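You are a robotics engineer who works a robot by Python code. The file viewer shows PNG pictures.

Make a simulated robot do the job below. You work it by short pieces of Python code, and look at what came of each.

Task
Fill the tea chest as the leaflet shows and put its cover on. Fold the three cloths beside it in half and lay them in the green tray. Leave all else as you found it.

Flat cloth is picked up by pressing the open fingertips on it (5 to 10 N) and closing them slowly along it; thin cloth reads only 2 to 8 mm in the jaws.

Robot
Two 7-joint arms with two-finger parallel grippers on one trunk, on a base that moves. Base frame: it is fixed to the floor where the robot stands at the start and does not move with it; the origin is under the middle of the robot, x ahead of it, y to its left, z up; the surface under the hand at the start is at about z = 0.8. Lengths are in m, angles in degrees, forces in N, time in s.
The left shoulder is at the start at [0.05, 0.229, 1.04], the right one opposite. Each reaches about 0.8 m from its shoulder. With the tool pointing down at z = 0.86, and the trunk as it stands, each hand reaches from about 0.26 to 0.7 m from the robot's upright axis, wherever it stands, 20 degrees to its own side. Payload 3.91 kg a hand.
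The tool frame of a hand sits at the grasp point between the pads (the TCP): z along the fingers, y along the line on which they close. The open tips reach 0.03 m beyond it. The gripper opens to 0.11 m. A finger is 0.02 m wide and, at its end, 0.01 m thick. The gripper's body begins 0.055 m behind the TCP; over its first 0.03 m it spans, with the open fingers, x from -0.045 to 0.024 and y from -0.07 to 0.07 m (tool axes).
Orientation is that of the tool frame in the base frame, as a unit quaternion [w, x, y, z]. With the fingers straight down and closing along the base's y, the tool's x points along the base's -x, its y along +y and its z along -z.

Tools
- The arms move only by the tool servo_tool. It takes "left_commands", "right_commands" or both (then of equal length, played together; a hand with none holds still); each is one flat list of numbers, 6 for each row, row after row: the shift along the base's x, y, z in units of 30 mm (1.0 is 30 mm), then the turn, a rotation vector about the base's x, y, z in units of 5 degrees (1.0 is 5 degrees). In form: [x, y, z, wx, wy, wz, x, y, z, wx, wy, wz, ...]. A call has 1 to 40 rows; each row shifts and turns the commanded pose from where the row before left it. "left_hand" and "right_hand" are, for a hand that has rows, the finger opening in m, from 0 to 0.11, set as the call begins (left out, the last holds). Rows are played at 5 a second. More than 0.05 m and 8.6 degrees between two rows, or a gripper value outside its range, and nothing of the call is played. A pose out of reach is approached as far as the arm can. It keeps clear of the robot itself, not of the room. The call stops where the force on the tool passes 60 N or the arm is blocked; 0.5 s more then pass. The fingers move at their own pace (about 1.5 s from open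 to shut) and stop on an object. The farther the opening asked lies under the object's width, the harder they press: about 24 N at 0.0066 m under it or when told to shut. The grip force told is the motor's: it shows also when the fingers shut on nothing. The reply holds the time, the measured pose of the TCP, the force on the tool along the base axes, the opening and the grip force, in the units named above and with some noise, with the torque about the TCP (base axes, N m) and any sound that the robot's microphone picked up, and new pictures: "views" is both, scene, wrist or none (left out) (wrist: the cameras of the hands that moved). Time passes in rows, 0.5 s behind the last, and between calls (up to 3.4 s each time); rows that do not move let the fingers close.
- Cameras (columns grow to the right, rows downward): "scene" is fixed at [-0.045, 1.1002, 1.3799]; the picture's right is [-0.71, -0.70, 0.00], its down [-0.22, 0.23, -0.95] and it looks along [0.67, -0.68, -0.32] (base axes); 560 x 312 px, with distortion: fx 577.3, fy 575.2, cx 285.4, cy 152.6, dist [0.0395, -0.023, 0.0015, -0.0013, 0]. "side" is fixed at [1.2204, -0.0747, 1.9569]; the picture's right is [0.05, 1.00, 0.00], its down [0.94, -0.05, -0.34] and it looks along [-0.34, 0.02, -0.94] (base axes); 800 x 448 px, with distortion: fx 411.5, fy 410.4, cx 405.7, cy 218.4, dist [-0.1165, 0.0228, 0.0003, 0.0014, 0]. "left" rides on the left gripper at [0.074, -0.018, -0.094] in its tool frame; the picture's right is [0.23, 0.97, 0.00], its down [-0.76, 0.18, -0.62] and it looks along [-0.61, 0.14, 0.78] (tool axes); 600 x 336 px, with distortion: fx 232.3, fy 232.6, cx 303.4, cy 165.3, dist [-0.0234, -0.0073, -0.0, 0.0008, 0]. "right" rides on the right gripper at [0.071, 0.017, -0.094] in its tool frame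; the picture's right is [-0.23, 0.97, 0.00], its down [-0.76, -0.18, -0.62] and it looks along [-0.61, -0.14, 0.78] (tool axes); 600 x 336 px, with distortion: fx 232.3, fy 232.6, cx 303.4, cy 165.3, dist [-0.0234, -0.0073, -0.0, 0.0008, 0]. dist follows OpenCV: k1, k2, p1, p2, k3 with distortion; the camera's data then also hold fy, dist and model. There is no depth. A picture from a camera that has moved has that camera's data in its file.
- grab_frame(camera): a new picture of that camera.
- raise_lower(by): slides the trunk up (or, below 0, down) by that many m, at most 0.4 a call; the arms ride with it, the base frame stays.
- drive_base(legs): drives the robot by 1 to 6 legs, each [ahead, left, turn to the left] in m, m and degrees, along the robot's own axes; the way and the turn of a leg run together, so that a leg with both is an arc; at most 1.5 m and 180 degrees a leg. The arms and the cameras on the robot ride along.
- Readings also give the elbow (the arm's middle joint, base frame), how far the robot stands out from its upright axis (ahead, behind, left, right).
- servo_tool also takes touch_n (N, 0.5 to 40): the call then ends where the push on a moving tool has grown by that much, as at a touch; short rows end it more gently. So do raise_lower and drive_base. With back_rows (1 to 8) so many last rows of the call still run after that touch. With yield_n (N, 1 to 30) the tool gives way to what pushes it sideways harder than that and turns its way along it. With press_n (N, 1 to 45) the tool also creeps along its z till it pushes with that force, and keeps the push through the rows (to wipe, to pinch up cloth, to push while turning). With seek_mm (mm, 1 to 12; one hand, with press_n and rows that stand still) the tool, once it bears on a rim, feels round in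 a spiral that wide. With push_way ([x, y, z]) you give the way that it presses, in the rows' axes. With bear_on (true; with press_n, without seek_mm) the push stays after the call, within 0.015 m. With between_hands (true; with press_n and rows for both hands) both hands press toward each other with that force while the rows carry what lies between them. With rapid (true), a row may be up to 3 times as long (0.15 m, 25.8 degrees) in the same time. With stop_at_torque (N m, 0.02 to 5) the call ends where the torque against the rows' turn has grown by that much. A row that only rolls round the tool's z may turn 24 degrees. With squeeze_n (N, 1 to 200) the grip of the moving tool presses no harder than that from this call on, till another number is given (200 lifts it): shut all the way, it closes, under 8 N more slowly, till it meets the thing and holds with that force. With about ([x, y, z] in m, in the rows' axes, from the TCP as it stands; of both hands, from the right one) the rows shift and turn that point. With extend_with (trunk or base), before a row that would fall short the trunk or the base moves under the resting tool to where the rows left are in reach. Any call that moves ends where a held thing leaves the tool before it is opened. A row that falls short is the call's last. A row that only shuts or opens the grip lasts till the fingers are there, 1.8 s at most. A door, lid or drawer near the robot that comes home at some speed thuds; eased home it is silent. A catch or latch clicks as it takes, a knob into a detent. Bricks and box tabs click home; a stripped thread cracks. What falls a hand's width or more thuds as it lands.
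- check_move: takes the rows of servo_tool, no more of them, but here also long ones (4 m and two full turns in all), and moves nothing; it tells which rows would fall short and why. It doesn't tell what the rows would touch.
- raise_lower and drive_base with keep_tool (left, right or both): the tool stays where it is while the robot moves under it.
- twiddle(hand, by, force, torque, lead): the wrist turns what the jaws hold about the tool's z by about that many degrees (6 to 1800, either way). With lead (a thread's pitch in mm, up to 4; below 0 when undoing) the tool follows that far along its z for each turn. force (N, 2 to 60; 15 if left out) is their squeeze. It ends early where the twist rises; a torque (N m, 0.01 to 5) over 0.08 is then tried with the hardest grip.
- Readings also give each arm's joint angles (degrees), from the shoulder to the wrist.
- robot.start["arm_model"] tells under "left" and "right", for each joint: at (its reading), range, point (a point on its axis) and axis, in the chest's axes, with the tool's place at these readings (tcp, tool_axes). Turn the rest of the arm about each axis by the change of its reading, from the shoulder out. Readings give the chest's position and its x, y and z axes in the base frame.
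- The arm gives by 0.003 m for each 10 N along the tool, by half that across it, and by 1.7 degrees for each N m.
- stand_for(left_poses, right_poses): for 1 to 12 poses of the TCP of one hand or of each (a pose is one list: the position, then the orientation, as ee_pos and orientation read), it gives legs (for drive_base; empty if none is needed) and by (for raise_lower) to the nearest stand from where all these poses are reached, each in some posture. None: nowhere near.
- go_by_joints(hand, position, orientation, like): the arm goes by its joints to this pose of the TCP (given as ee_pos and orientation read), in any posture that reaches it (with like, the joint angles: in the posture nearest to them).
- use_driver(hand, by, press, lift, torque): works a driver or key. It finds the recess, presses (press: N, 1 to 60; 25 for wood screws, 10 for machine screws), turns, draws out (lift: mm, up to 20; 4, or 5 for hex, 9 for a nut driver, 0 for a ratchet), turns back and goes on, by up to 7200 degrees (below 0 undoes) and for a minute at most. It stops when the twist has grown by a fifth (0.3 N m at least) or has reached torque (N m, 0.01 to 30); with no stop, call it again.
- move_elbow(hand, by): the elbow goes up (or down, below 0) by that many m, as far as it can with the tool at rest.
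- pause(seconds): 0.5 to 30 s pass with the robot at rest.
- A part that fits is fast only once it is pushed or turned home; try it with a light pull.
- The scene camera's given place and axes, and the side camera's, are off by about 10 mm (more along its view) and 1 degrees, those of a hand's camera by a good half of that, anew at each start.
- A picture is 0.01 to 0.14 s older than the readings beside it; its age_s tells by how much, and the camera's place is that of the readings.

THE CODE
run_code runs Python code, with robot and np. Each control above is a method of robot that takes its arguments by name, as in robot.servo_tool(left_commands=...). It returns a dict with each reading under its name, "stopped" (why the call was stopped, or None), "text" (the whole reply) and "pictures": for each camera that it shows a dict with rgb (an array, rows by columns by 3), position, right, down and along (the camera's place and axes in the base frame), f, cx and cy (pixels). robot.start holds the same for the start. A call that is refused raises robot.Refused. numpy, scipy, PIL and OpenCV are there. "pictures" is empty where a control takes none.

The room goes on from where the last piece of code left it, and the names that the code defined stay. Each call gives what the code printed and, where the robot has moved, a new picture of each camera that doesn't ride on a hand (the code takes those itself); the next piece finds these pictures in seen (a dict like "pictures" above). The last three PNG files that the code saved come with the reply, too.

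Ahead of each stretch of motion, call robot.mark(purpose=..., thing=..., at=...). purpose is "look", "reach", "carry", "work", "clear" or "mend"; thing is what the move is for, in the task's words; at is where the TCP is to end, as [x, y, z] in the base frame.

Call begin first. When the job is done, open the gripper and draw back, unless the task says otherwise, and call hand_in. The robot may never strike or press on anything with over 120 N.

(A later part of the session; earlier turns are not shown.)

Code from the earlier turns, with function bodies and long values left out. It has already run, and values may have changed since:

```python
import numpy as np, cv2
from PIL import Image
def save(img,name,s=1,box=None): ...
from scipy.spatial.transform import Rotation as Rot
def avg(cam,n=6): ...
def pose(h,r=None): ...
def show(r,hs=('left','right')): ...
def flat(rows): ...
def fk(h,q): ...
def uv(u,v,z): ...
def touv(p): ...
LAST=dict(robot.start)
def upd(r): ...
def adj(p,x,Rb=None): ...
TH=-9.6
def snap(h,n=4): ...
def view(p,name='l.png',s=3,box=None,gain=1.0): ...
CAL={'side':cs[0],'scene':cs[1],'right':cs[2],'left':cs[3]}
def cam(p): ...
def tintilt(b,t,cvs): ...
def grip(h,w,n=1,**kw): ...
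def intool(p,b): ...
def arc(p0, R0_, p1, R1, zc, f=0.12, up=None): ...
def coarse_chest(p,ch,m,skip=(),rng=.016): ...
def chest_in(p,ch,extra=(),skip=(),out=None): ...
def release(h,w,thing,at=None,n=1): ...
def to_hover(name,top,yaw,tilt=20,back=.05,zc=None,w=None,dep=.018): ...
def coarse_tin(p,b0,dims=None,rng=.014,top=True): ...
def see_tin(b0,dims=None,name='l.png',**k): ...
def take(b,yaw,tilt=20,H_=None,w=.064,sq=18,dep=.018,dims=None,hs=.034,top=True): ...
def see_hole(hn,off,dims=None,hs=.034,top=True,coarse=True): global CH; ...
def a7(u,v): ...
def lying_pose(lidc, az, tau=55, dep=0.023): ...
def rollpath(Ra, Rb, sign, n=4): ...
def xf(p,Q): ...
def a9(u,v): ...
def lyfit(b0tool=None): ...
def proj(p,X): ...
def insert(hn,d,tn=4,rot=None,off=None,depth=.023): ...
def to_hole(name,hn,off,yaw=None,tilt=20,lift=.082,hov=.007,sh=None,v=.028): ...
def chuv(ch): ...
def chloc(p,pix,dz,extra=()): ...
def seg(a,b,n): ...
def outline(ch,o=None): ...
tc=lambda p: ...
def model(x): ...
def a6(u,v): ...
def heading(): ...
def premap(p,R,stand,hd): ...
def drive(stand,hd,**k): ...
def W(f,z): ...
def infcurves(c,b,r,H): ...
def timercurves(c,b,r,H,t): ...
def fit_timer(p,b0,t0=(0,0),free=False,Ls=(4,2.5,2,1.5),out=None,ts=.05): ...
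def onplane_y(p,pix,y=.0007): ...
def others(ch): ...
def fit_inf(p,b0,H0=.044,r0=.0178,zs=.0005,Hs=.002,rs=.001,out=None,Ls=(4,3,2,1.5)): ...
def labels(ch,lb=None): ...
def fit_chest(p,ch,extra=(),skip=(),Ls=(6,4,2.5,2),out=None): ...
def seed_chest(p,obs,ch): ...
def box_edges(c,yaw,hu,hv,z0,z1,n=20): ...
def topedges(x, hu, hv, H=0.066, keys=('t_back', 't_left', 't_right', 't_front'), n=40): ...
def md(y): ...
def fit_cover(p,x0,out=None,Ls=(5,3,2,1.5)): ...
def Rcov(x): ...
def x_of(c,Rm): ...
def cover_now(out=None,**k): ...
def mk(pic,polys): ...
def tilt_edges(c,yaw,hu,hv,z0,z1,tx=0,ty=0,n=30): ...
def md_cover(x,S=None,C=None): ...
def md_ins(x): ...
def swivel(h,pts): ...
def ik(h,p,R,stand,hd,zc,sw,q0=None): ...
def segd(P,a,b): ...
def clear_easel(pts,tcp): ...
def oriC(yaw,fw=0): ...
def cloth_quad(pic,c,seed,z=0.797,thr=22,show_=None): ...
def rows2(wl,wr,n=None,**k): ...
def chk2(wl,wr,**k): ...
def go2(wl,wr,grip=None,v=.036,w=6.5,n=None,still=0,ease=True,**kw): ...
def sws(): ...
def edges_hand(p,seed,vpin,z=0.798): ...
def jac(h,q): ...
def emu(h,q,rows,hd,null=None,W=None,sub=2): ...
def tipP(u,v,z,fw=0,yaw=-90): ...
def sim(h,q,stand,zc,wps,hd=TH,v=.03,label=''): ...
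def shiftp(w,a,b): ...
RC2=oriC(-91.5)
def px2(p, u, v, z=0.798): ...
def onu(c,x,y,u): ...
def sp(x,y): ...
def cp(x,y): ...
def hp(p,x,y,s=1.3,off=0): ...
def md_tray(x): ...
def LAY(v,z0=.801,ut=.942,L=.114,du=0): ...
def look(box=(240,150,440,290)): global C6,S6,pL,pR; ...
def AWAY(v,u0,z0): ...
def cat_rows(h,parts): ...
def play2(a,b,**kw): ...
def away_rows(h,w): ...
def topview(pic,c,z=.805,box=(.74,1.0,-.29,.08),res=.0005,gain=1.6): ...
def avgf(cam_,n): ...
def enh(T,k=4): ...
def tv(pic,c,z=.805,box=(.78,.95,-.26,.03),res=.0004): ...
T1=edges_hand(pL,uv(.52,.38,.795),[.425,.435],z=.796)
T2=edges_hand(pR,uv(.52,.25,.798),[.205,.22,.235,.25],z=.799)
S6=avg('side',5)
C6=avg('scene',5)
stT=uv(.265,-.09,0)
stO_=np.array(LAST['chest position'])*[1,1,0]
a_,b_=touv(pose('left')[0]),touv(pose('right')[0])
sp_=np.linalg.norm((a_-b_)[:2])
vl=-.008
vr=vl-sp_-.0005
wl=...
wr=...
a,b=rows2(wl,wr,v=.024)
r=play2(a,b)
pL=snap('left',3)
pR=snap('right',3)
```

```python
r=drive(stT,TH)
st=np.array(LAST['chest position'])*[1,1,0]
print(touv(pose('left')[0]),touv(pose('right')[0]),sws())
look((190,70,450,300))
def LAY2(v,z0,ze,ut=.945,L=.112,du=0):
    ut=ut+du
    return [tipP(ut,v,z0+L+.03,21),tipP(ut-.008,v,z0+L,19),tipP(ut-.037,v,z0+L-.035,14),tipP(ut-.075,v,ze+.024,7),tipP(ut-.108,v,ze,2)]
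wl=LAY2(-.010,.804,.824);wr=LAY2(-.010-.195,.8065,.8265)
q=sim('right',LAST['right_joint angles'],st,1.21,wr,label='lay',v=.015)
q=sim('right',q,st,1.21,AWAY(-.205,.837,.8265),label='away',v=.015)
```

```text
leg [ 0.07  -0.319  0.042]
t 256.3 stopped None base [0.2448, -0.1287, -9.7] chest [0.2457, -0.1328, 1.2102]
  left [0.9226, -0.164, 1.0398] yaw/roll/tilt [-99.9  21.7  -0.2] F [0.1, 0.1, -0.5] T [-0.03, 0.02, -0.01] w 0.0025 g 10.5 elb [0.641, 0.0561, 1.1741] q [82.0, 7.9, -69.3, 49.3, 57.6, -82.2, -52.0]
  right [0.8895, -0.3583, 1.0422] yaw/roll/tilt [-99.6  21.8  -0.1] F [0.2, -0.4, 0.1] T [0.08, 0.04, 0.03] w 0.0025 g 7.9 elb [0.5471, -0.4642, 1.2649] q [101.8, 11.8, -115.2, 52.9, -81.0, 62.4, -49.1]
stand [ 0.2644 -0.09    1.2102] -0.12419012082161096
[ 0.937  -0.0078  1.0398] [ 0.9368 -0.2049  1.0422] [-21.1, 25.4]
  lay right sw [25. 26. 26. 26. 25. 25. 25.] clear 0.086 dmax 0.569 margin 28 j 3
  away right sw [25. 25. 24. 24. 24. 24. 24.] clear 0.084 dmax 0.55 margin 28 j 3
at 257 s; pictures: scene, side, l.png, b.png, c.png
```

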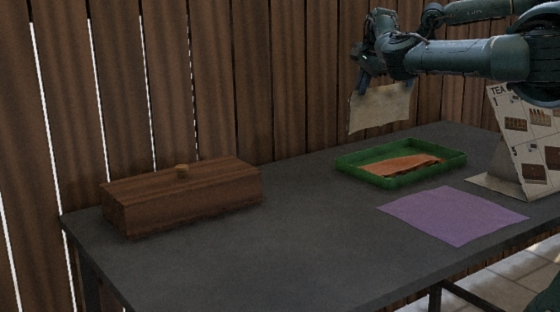

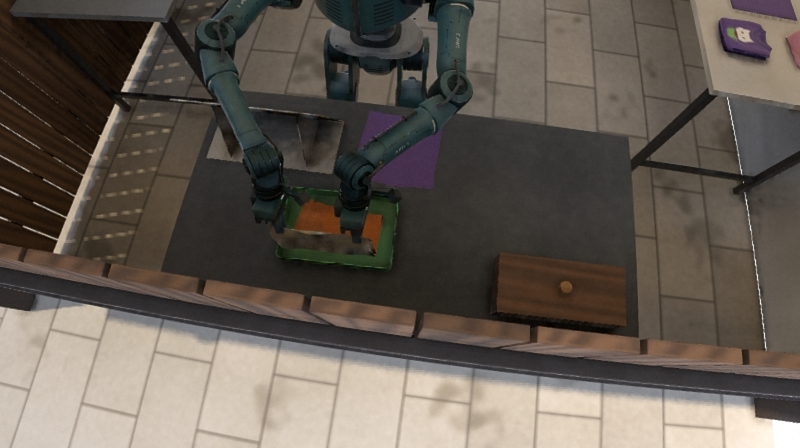

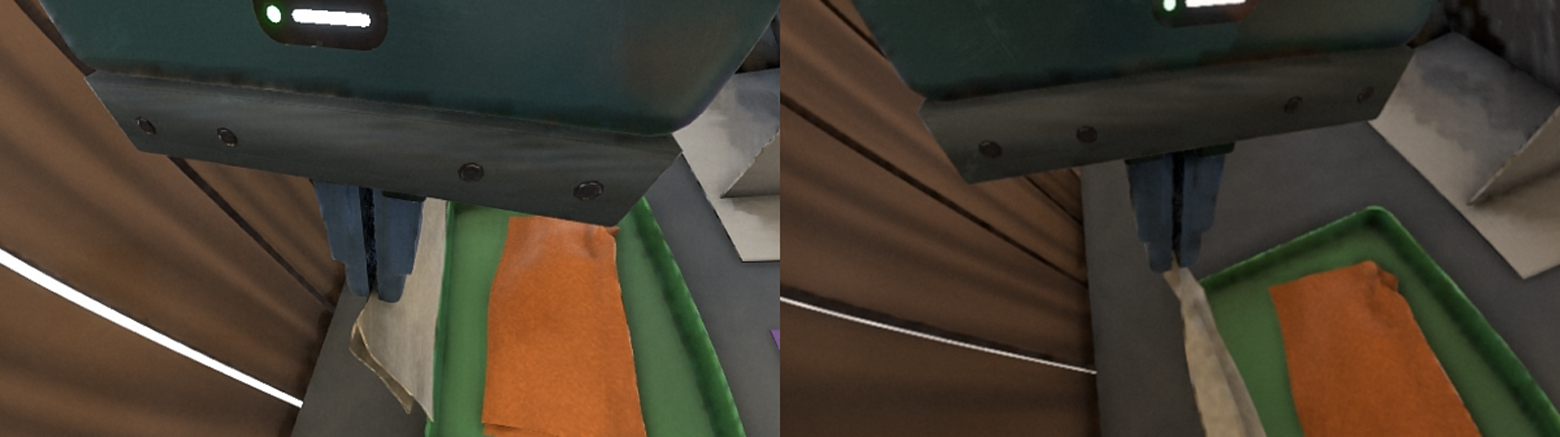

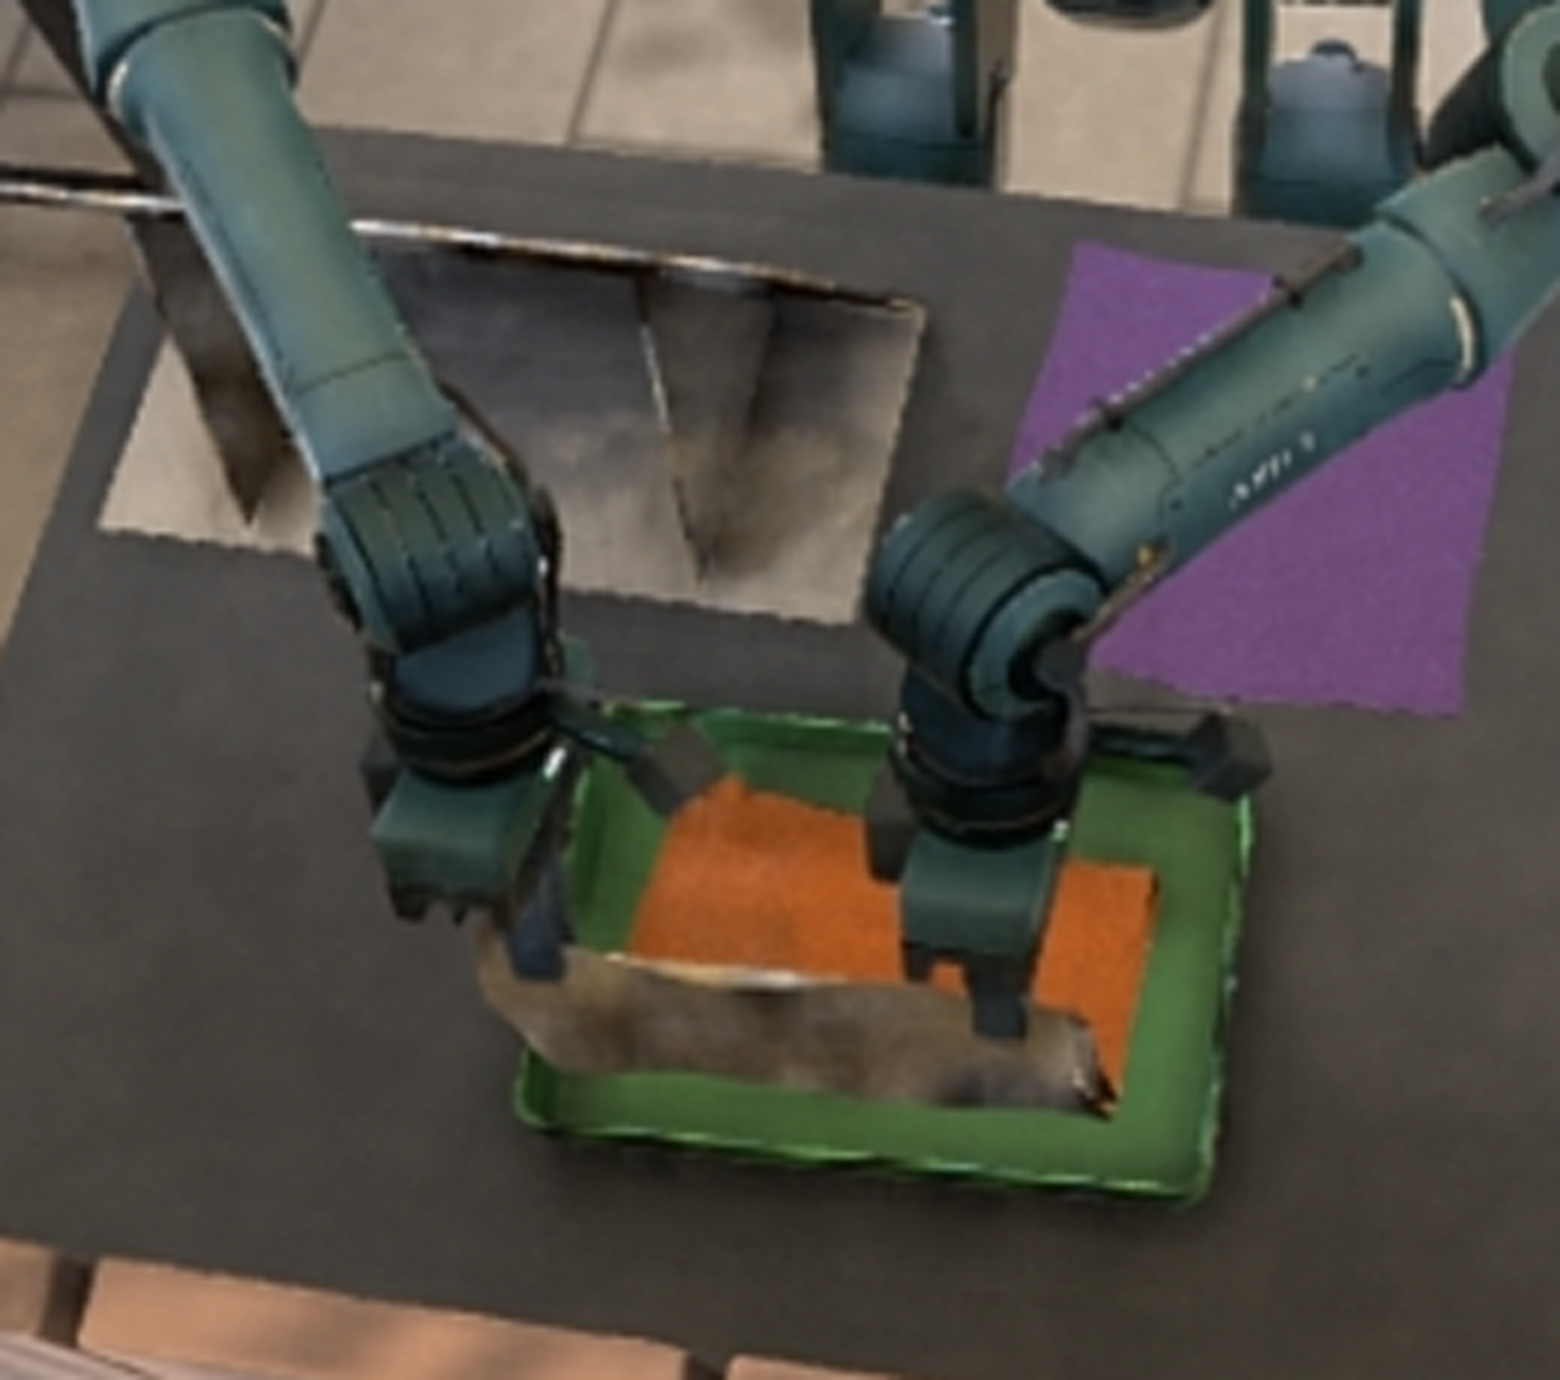

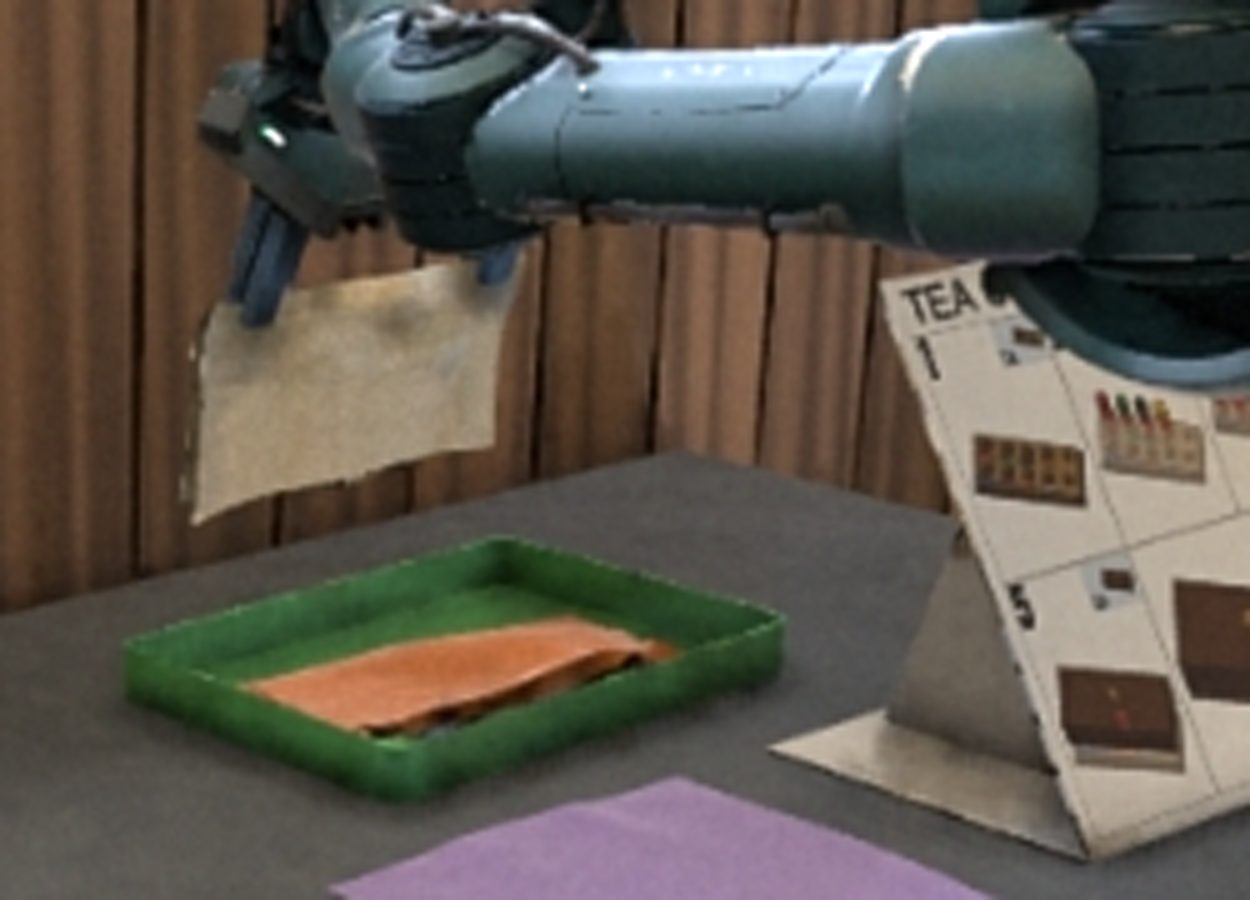

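```python
Lf=avgf('left',14);Lf['h']='left';Rf=avgf('right',14);Rf['h']='right'
save(np.rot90(np.clip(Lf['rgb']*1.3,0,255).astype(np.uint8),2),'l.png',6,(350,150,510,336));save(np.rot90(np.clip(Rf['rgb']*1.7,0,255).astype(np.uint8),2),'r.png',7,(360,180,520,336))
Image.fromarray(np.hstack([enh(tv(Lf,cam(Lf)),7),enh(tv(Rf,cam(Rf)),9)])).save('a.png')
```

```text
at 257 s; pictures: l.png, r.png, a.png
```

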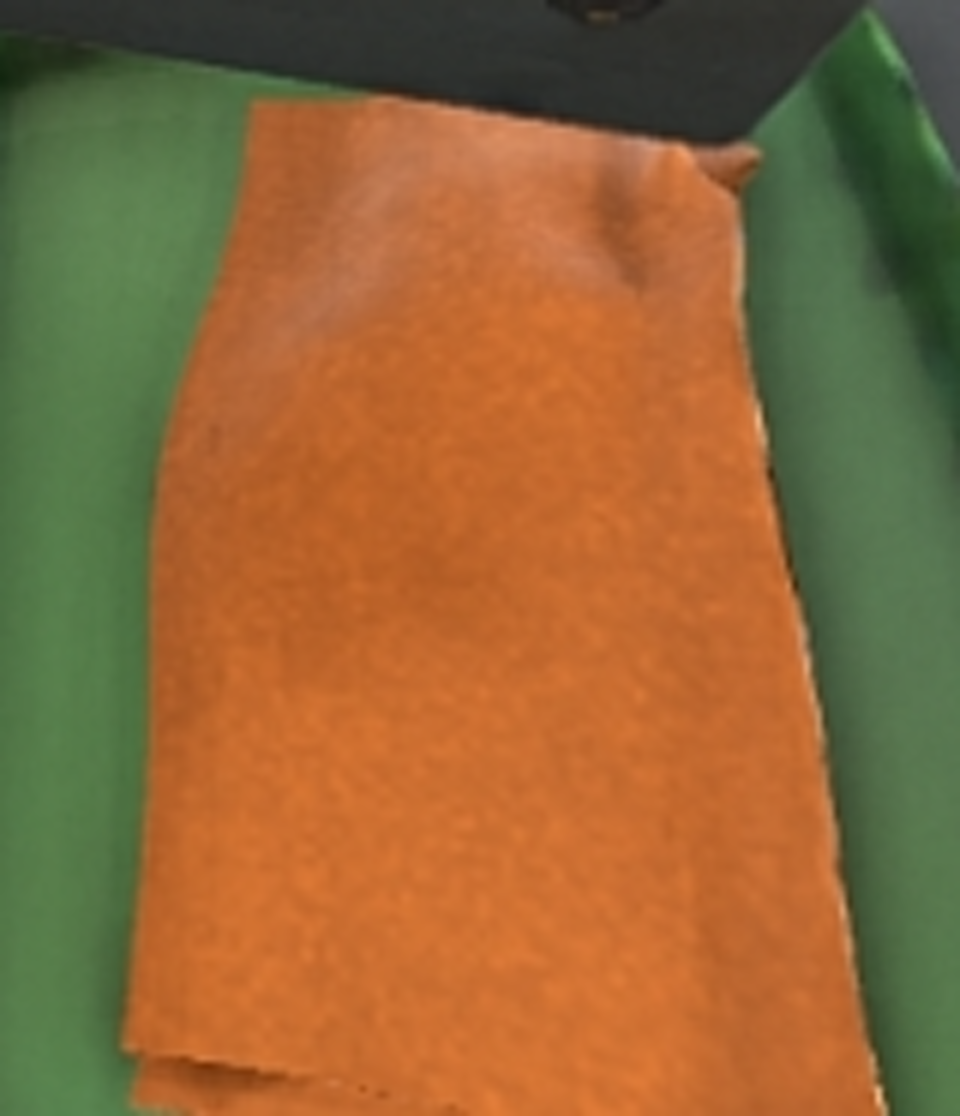

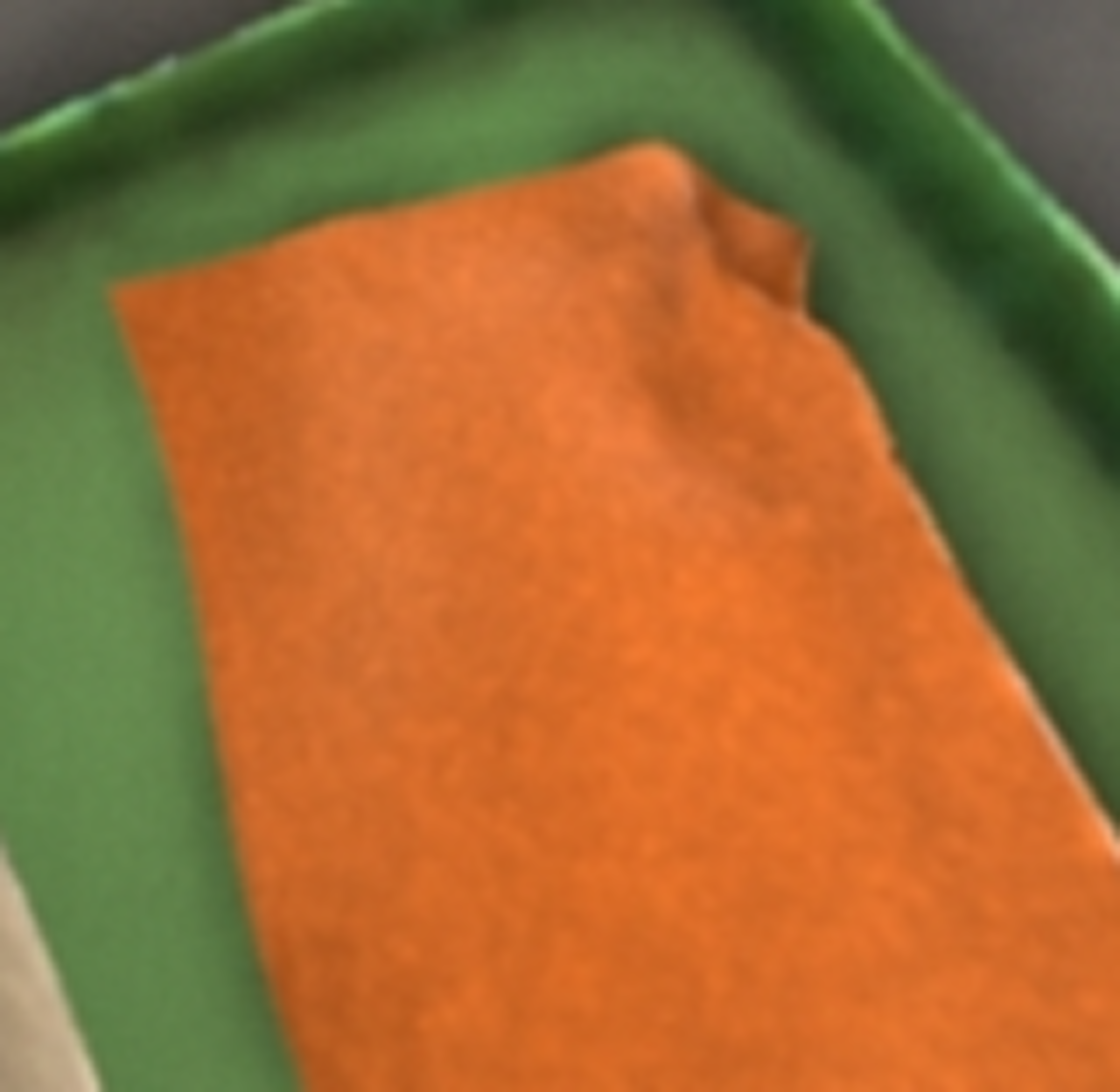

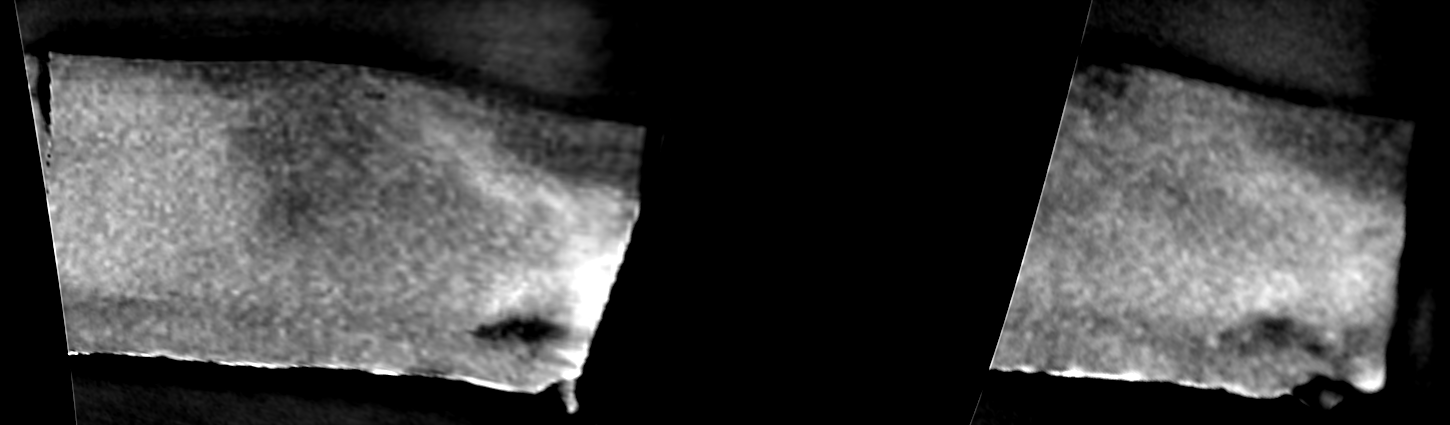

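```python
wl=LAY2(-.010,.804,.823,ut=.941,du=-.001);wr=LAY2(-.010-.196,.8065,.828,ut=.941,du=.002)
chk2(wl,wr,v=.015)
r=go2(wl,wr,v=.015)
print(touv(pose('left')[0]),touv(pose('right')[0]))
print('clear',clear_easel(Rot.from_euler('z',heading(),degrees=True).apply(fk('right',LAST['right_joint angles'])[2])+np.array(LAST['chest position']),pose('right')[0]))
look()
```

```text
18 every row is in reach
t 261.1 stopped None base [0.2448, -0.129, -9.7] chest [0.2459, -0.1336, 1.2101]
  left [0.8184, -0.1495, 0.8521] yaw/roll/tilt [-99.5   1.7   0.1] F [0.4, 0.0, -0.2] T [0.0, 0.05, 0.0] w 0.0025 g 10.7 elb [0.6149, 0.076, 1.0789] q [63.8, 10.9, -73.0, 55.9, 61.2, -83.3, -47.3]
  right [0.7874, -0.3426, 0.8574] yaw/roll/tilt [-99.4   1.6  -0.1] F [0.4, -0.3, 0.0] T [0.07, 0.03, 0.02] w 0.0025 g 7.3 elb [0.546, -0.4749, 1.1782] q [85.7, 13.8, -117.6, 58.9, -79.3, 62.2, -46.5]
  > left joints allow a turn about the tool's z of: [120.0, -250.0]
  > right joints allow a turn about the tool's z of: [220.0, -120.0]
  swivel [-22.3, 23.6]
[ 0.8319 -0.0109  0.8521] [ 0.8335 -0.2065  0.8574]
clear 0.08448810209495475
at 261 s; pictures: scene, side, l.png, b.png, c.png
```

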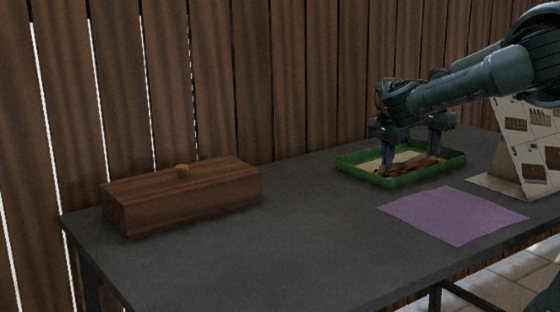

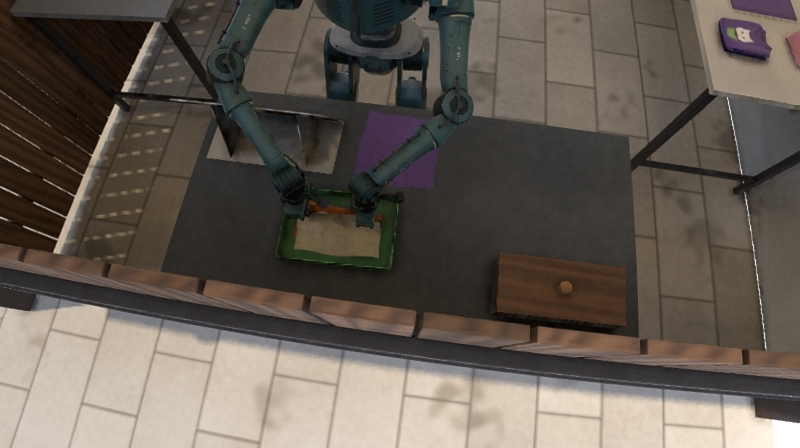

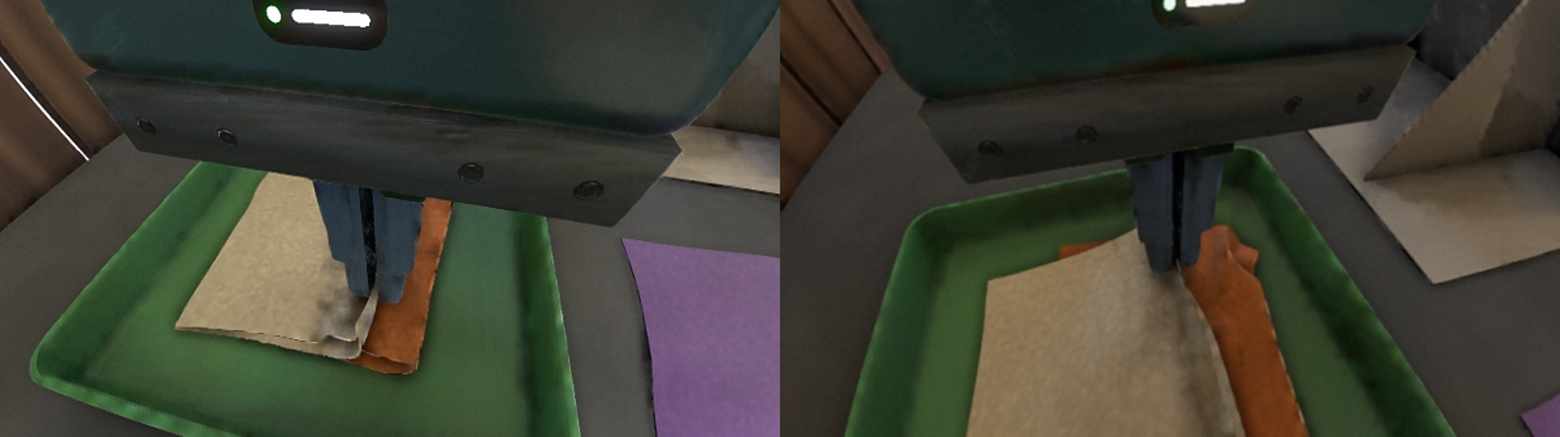

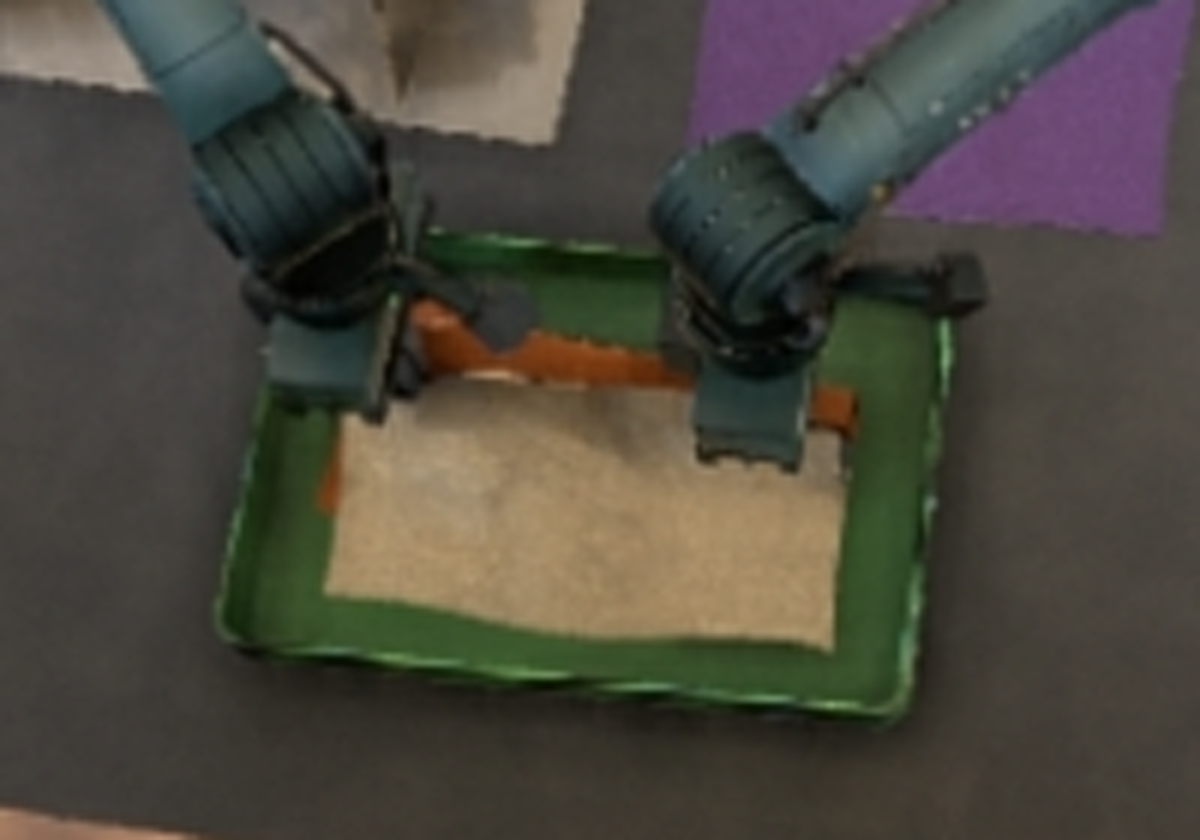

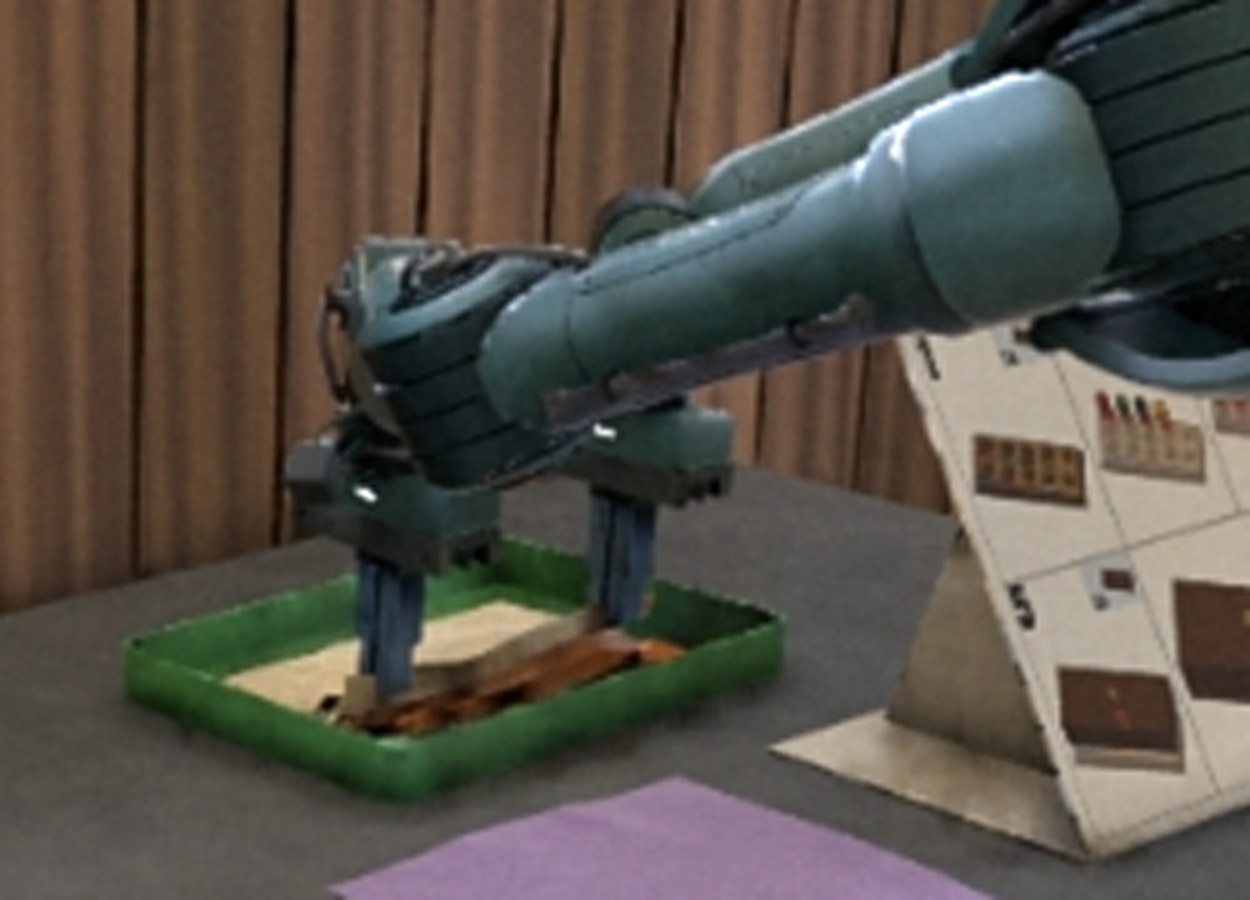

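```python
qR=np.array(LAST['right_joint angles']);qL=np.array(LAST['left_joint angles'])
for hd in (0,-20):
 for u0 in (.05,.10,.15,.2):
  o=[]
  for v0 in (-.09,.03,.13,.23):
    p,R=tipP(.571,-.064,.798);q,pts,e,s=ik('right',p,R,uv(u0,v0,0),TH+hd,1.21,27,q0=qR)
    p2,R2=tipP(.577,.13,.798);q2,pts2,e2,s2=ik('left',p2,R2,uv(u0,v0,0),TH+hd,1.21,-18,q0=qL)
    o.append('%.3f d%.2f/%.2f'%(clear_easel(pts,p),np.linalg.norm(pts[5]-pts[1]),np.linalg.norm(pts2[5]-pts2[1])))
  print(hd,u0,o)
```

```text
0 0.05 ['0.099 d0.57/0.51', '0.099 d0.53/0.53', '0.099 d0.51/0.56', '0.099 d0.51/0.61']
0 0.1 ['0.094 d0.53/0.47', '0.097 d0.48/0.49', '0.099 d0.46/0.52', '0.099 d0.47/0.57']
0 0.15 ['0.085 d0.49/0.42', '0.090 d0.44/0.44', '0.098 d0.42/0.48', '0.099 d0.42/0.54']
0 0.2 ['0.075 d0.45/0.38', '0.081 d0.40/0.40', '0.091 d0.38/0.44', '0.099 d0.38/0.50']
-20 0.05 ['0.085 d0.59/0.45', '0.099 d0.60/0.46', '0.099 d0.59/0.49', '0.099 d0.59/0.54']
-20 0.1 ['0.094 d0.58/0.40', '0.099 d0.56/0.41', '0.099 d0.54/0.45', '0.099 d0.54/0.50']
-20 0.15 ['0.097 d0.55/0.36', '0.099 d0.51/0.37', '0.099 d0.49/0.41', '0.099 d0.50/0.47']
-20 0.2 ['0.091 d0.52/0.32', '0.095 d0.47/0.33', '0.099 d0.45/0.37', '0.099 d0.45/0.43']
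at 261 s; pictures: none, as the robot has not moved
```

```python
def AWAY2(v,u0,z0,dv=.12): return [tipP(u0-.012,v,z0,0),tipP(u0-.027,v,z0+.004,-3),tipP(u0-.031,v+.004,z0+.05,-2),tipP(u0-.031,v+dv/2,z0+.125,0),tipP(u0-.031,v+dv,z0+.15,0)]
wl=AWAY2(-.011,.833,.823);wr=AWAY2(-.2065,.8345,.828)
sim('right',LAST['right_joint angles'],st,1.21,wr,label='away',v=.015)
a,b=away_rows('left',wl),away_rows('right',wr)
print(robot.check_move(left_commands=flat(a),right_commands=flat(b))['text'])
robot.mark(purpose='clear',thing='cream cloth',at=wl[-1][0].tolist())
r=play2(a,b,left_hand=.016,right_hand=.016)
look()
save(np.hstack([topview(S6,adj(S6,CAL['side']),z=.81,gain=1.3),topview(pR,cam(pR),z=.812,gain=1.3)]),'l.png',1)
```

```text
away right sw [24. 23. 23. 23. 22. 22. 22.] clear 0.085 dmax 0.548 margin 26 j 2
every row is in reach
t 264.3 stopped None base [0.2447, -0.129, -9.7] chest [0.2457, -0.1337, 1.2138]
  left [0.8087, -0.0263, 1.0037] yaw/roll/tilt [-99.7   0.3  -0. ] F [0.3, 0.1, -0.2] T [-0.01, 0.05, 0.01] w 0.0163 g 0.1 elb [0.612, 0.194, 1.132] q [70.4, 33.5, -62.7, 81.9, 71.0, -102.8, -47.6]
  right [0.7778, -0.2196, 1.0082] yaw/roll/tilt [-100.     0.2   -0. ] F [0.2, -0.7, -0.2] T [0.1, 0.02, 0.02] w 0.0156 g 0.1 elb [0.5599, -0.4179, 1.2591] q [99.7, 3.1, -110.6, 62.7, -71.9, 77.1, -34.0]
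  > left joints allow a turn about the tool's z of: [120.0, -220.0]
  > right joints allow a turn about the tool's z of: [220.0, -140.0]
  swivel [-22.7, 22.2]
at 264 s; pictures: scene, side, b.png, c.png, l.png
```

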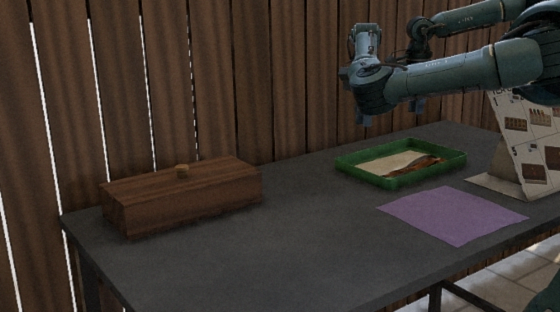

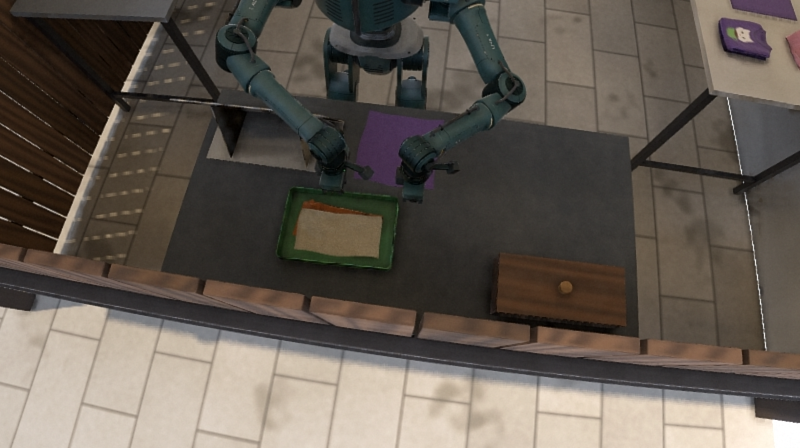

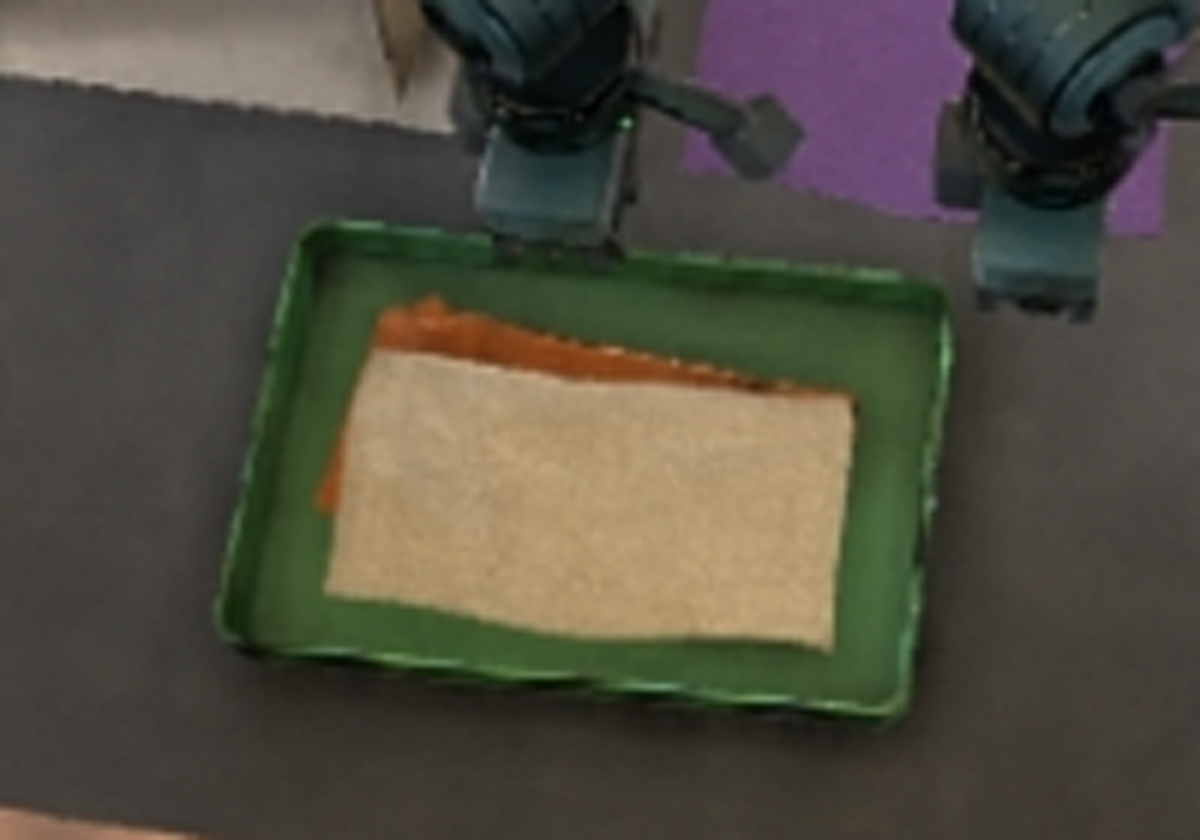

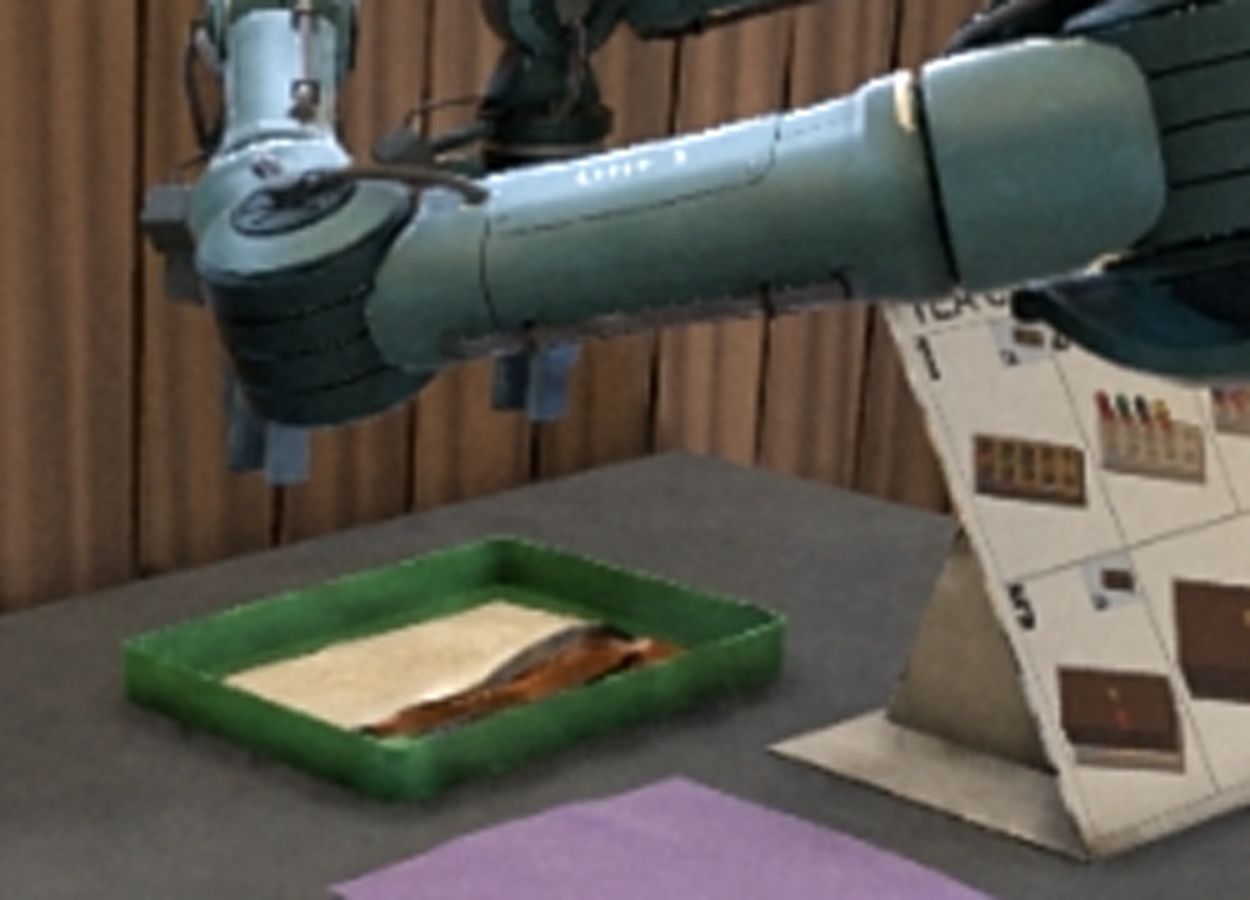

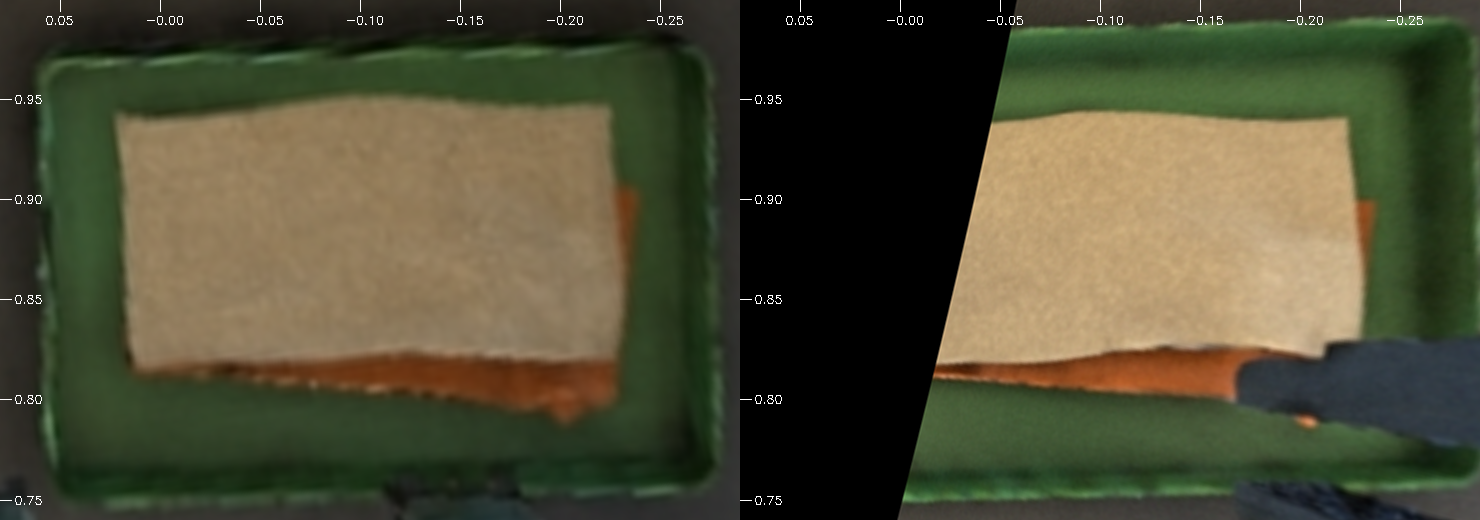

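```python
print(touv(pose('left')[0]),touv(pose('right')[0]))
robot.mark(purpose='reach',thing='purple cloth',at=uv(.577,.129,.828).tolist())
r=drive(uv(.11,-.045,0),TH)
pL=snap('left',5);pR=snap('right',5);save(np.hstack([np.rot90(pL['rgb'],2),np.rot90(pR['rgb'],2)]),'l.png',1.3)
print(touv(pL['tcp']),touv(pR['tcp']))
T1=edges_hand(pL,uv(.56,.09,.795),[.09,.11,.125,.14],z=.795);T2=edges_hand(pR,uv(.56,-.03,.798),[-.08,-.065,-.05,-.035])
save(np.hstack([T1,T2]),'a.png',2)
st=np.array(LAST['chest position'])*[1,1,0]
sim('right',LAST['right_joint angles'],st,1.2138,[tipP(.60,-.052,.92),tipP(.573,-.062,.85),tipP(.571,-.063,.80)],label='down',v=.015)
```

```text
[0.8018 0.1089 1.0037] [ 0.8035 -0.0868  1.0082]
leg [-0.155  0.046  0.13 ]
t 266.0 stopped None base [0.1008, -0.0647, -9.7] chest [0.1017, -0.0622, 1.2136]
  left [0.6646, 0.046, 1.0036] yaw/roll/tilt [-99.5   0.3  -0. ] F [0.3, -0.1, -0.1] T [0.03, 0.04, 0.0] w 0.0163 g 0.2 elb [0.4679, 0.2661, 1.1321] q [70.4, 33.4, -62.8, 81.9, 70.9, -102.8, -47.5]
  right [0.6346, -0.1479, 1.0087] yaw/roll/tilt [-100.     0.2   -0. ] F [0.2, -0.3, 0.2] T [0.06, 0.05, 0.0] w 0.0156 g 0.0 elb [0.4162, -0.3459, 1.2592] q [99.7, 3.1, -110.6, 62.5, -71.9, 77.1, -34.1]
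stand [ 0.1106 -0.0444  1.2136] -0.04787586746435579
[0.6476 0.1562 1.0036] [ 0.6504 -0.04    1.0087]
left u-edges [(0.09, 0.416, 0.719, 0.5675), (0.11, 0.416, 0.719, 0.5675), (0.125, 0.416, 0.719, 0.5675), (0.14, 0.417, 0.719, 0.568)]
   v-edges [(0.46, -0.07, 0.166), (0.53, -0.07, 0.18), (0.56, -0.07, 0.164), (0.59, -0.07, 0.161), (0.66, 0.056, 0.158)]
right u-edges [(-0.08, 0.444, 0.695, 0.5695), (-0.065, 0.446, 0.695, 0.5705), (-0.05, 0.419, 0.696, 0.5575), (-0.035, 0.419, 0.697, 0.558)]
   v-edges [(0.46, -0.088, 0.081), (0.53, -0.093, 0.062), (0.56, -0.097, 0.054), (0.59, -0.098, 0.046), (0.66, -0.095, 0.029)]
  down right sw [22. 23. 24. 24. 25. 25. 25.] clear 0.094 dmax 0.539 margin 25 j 3
at 266 s; pictures: scene, side, l.png, a.png
```

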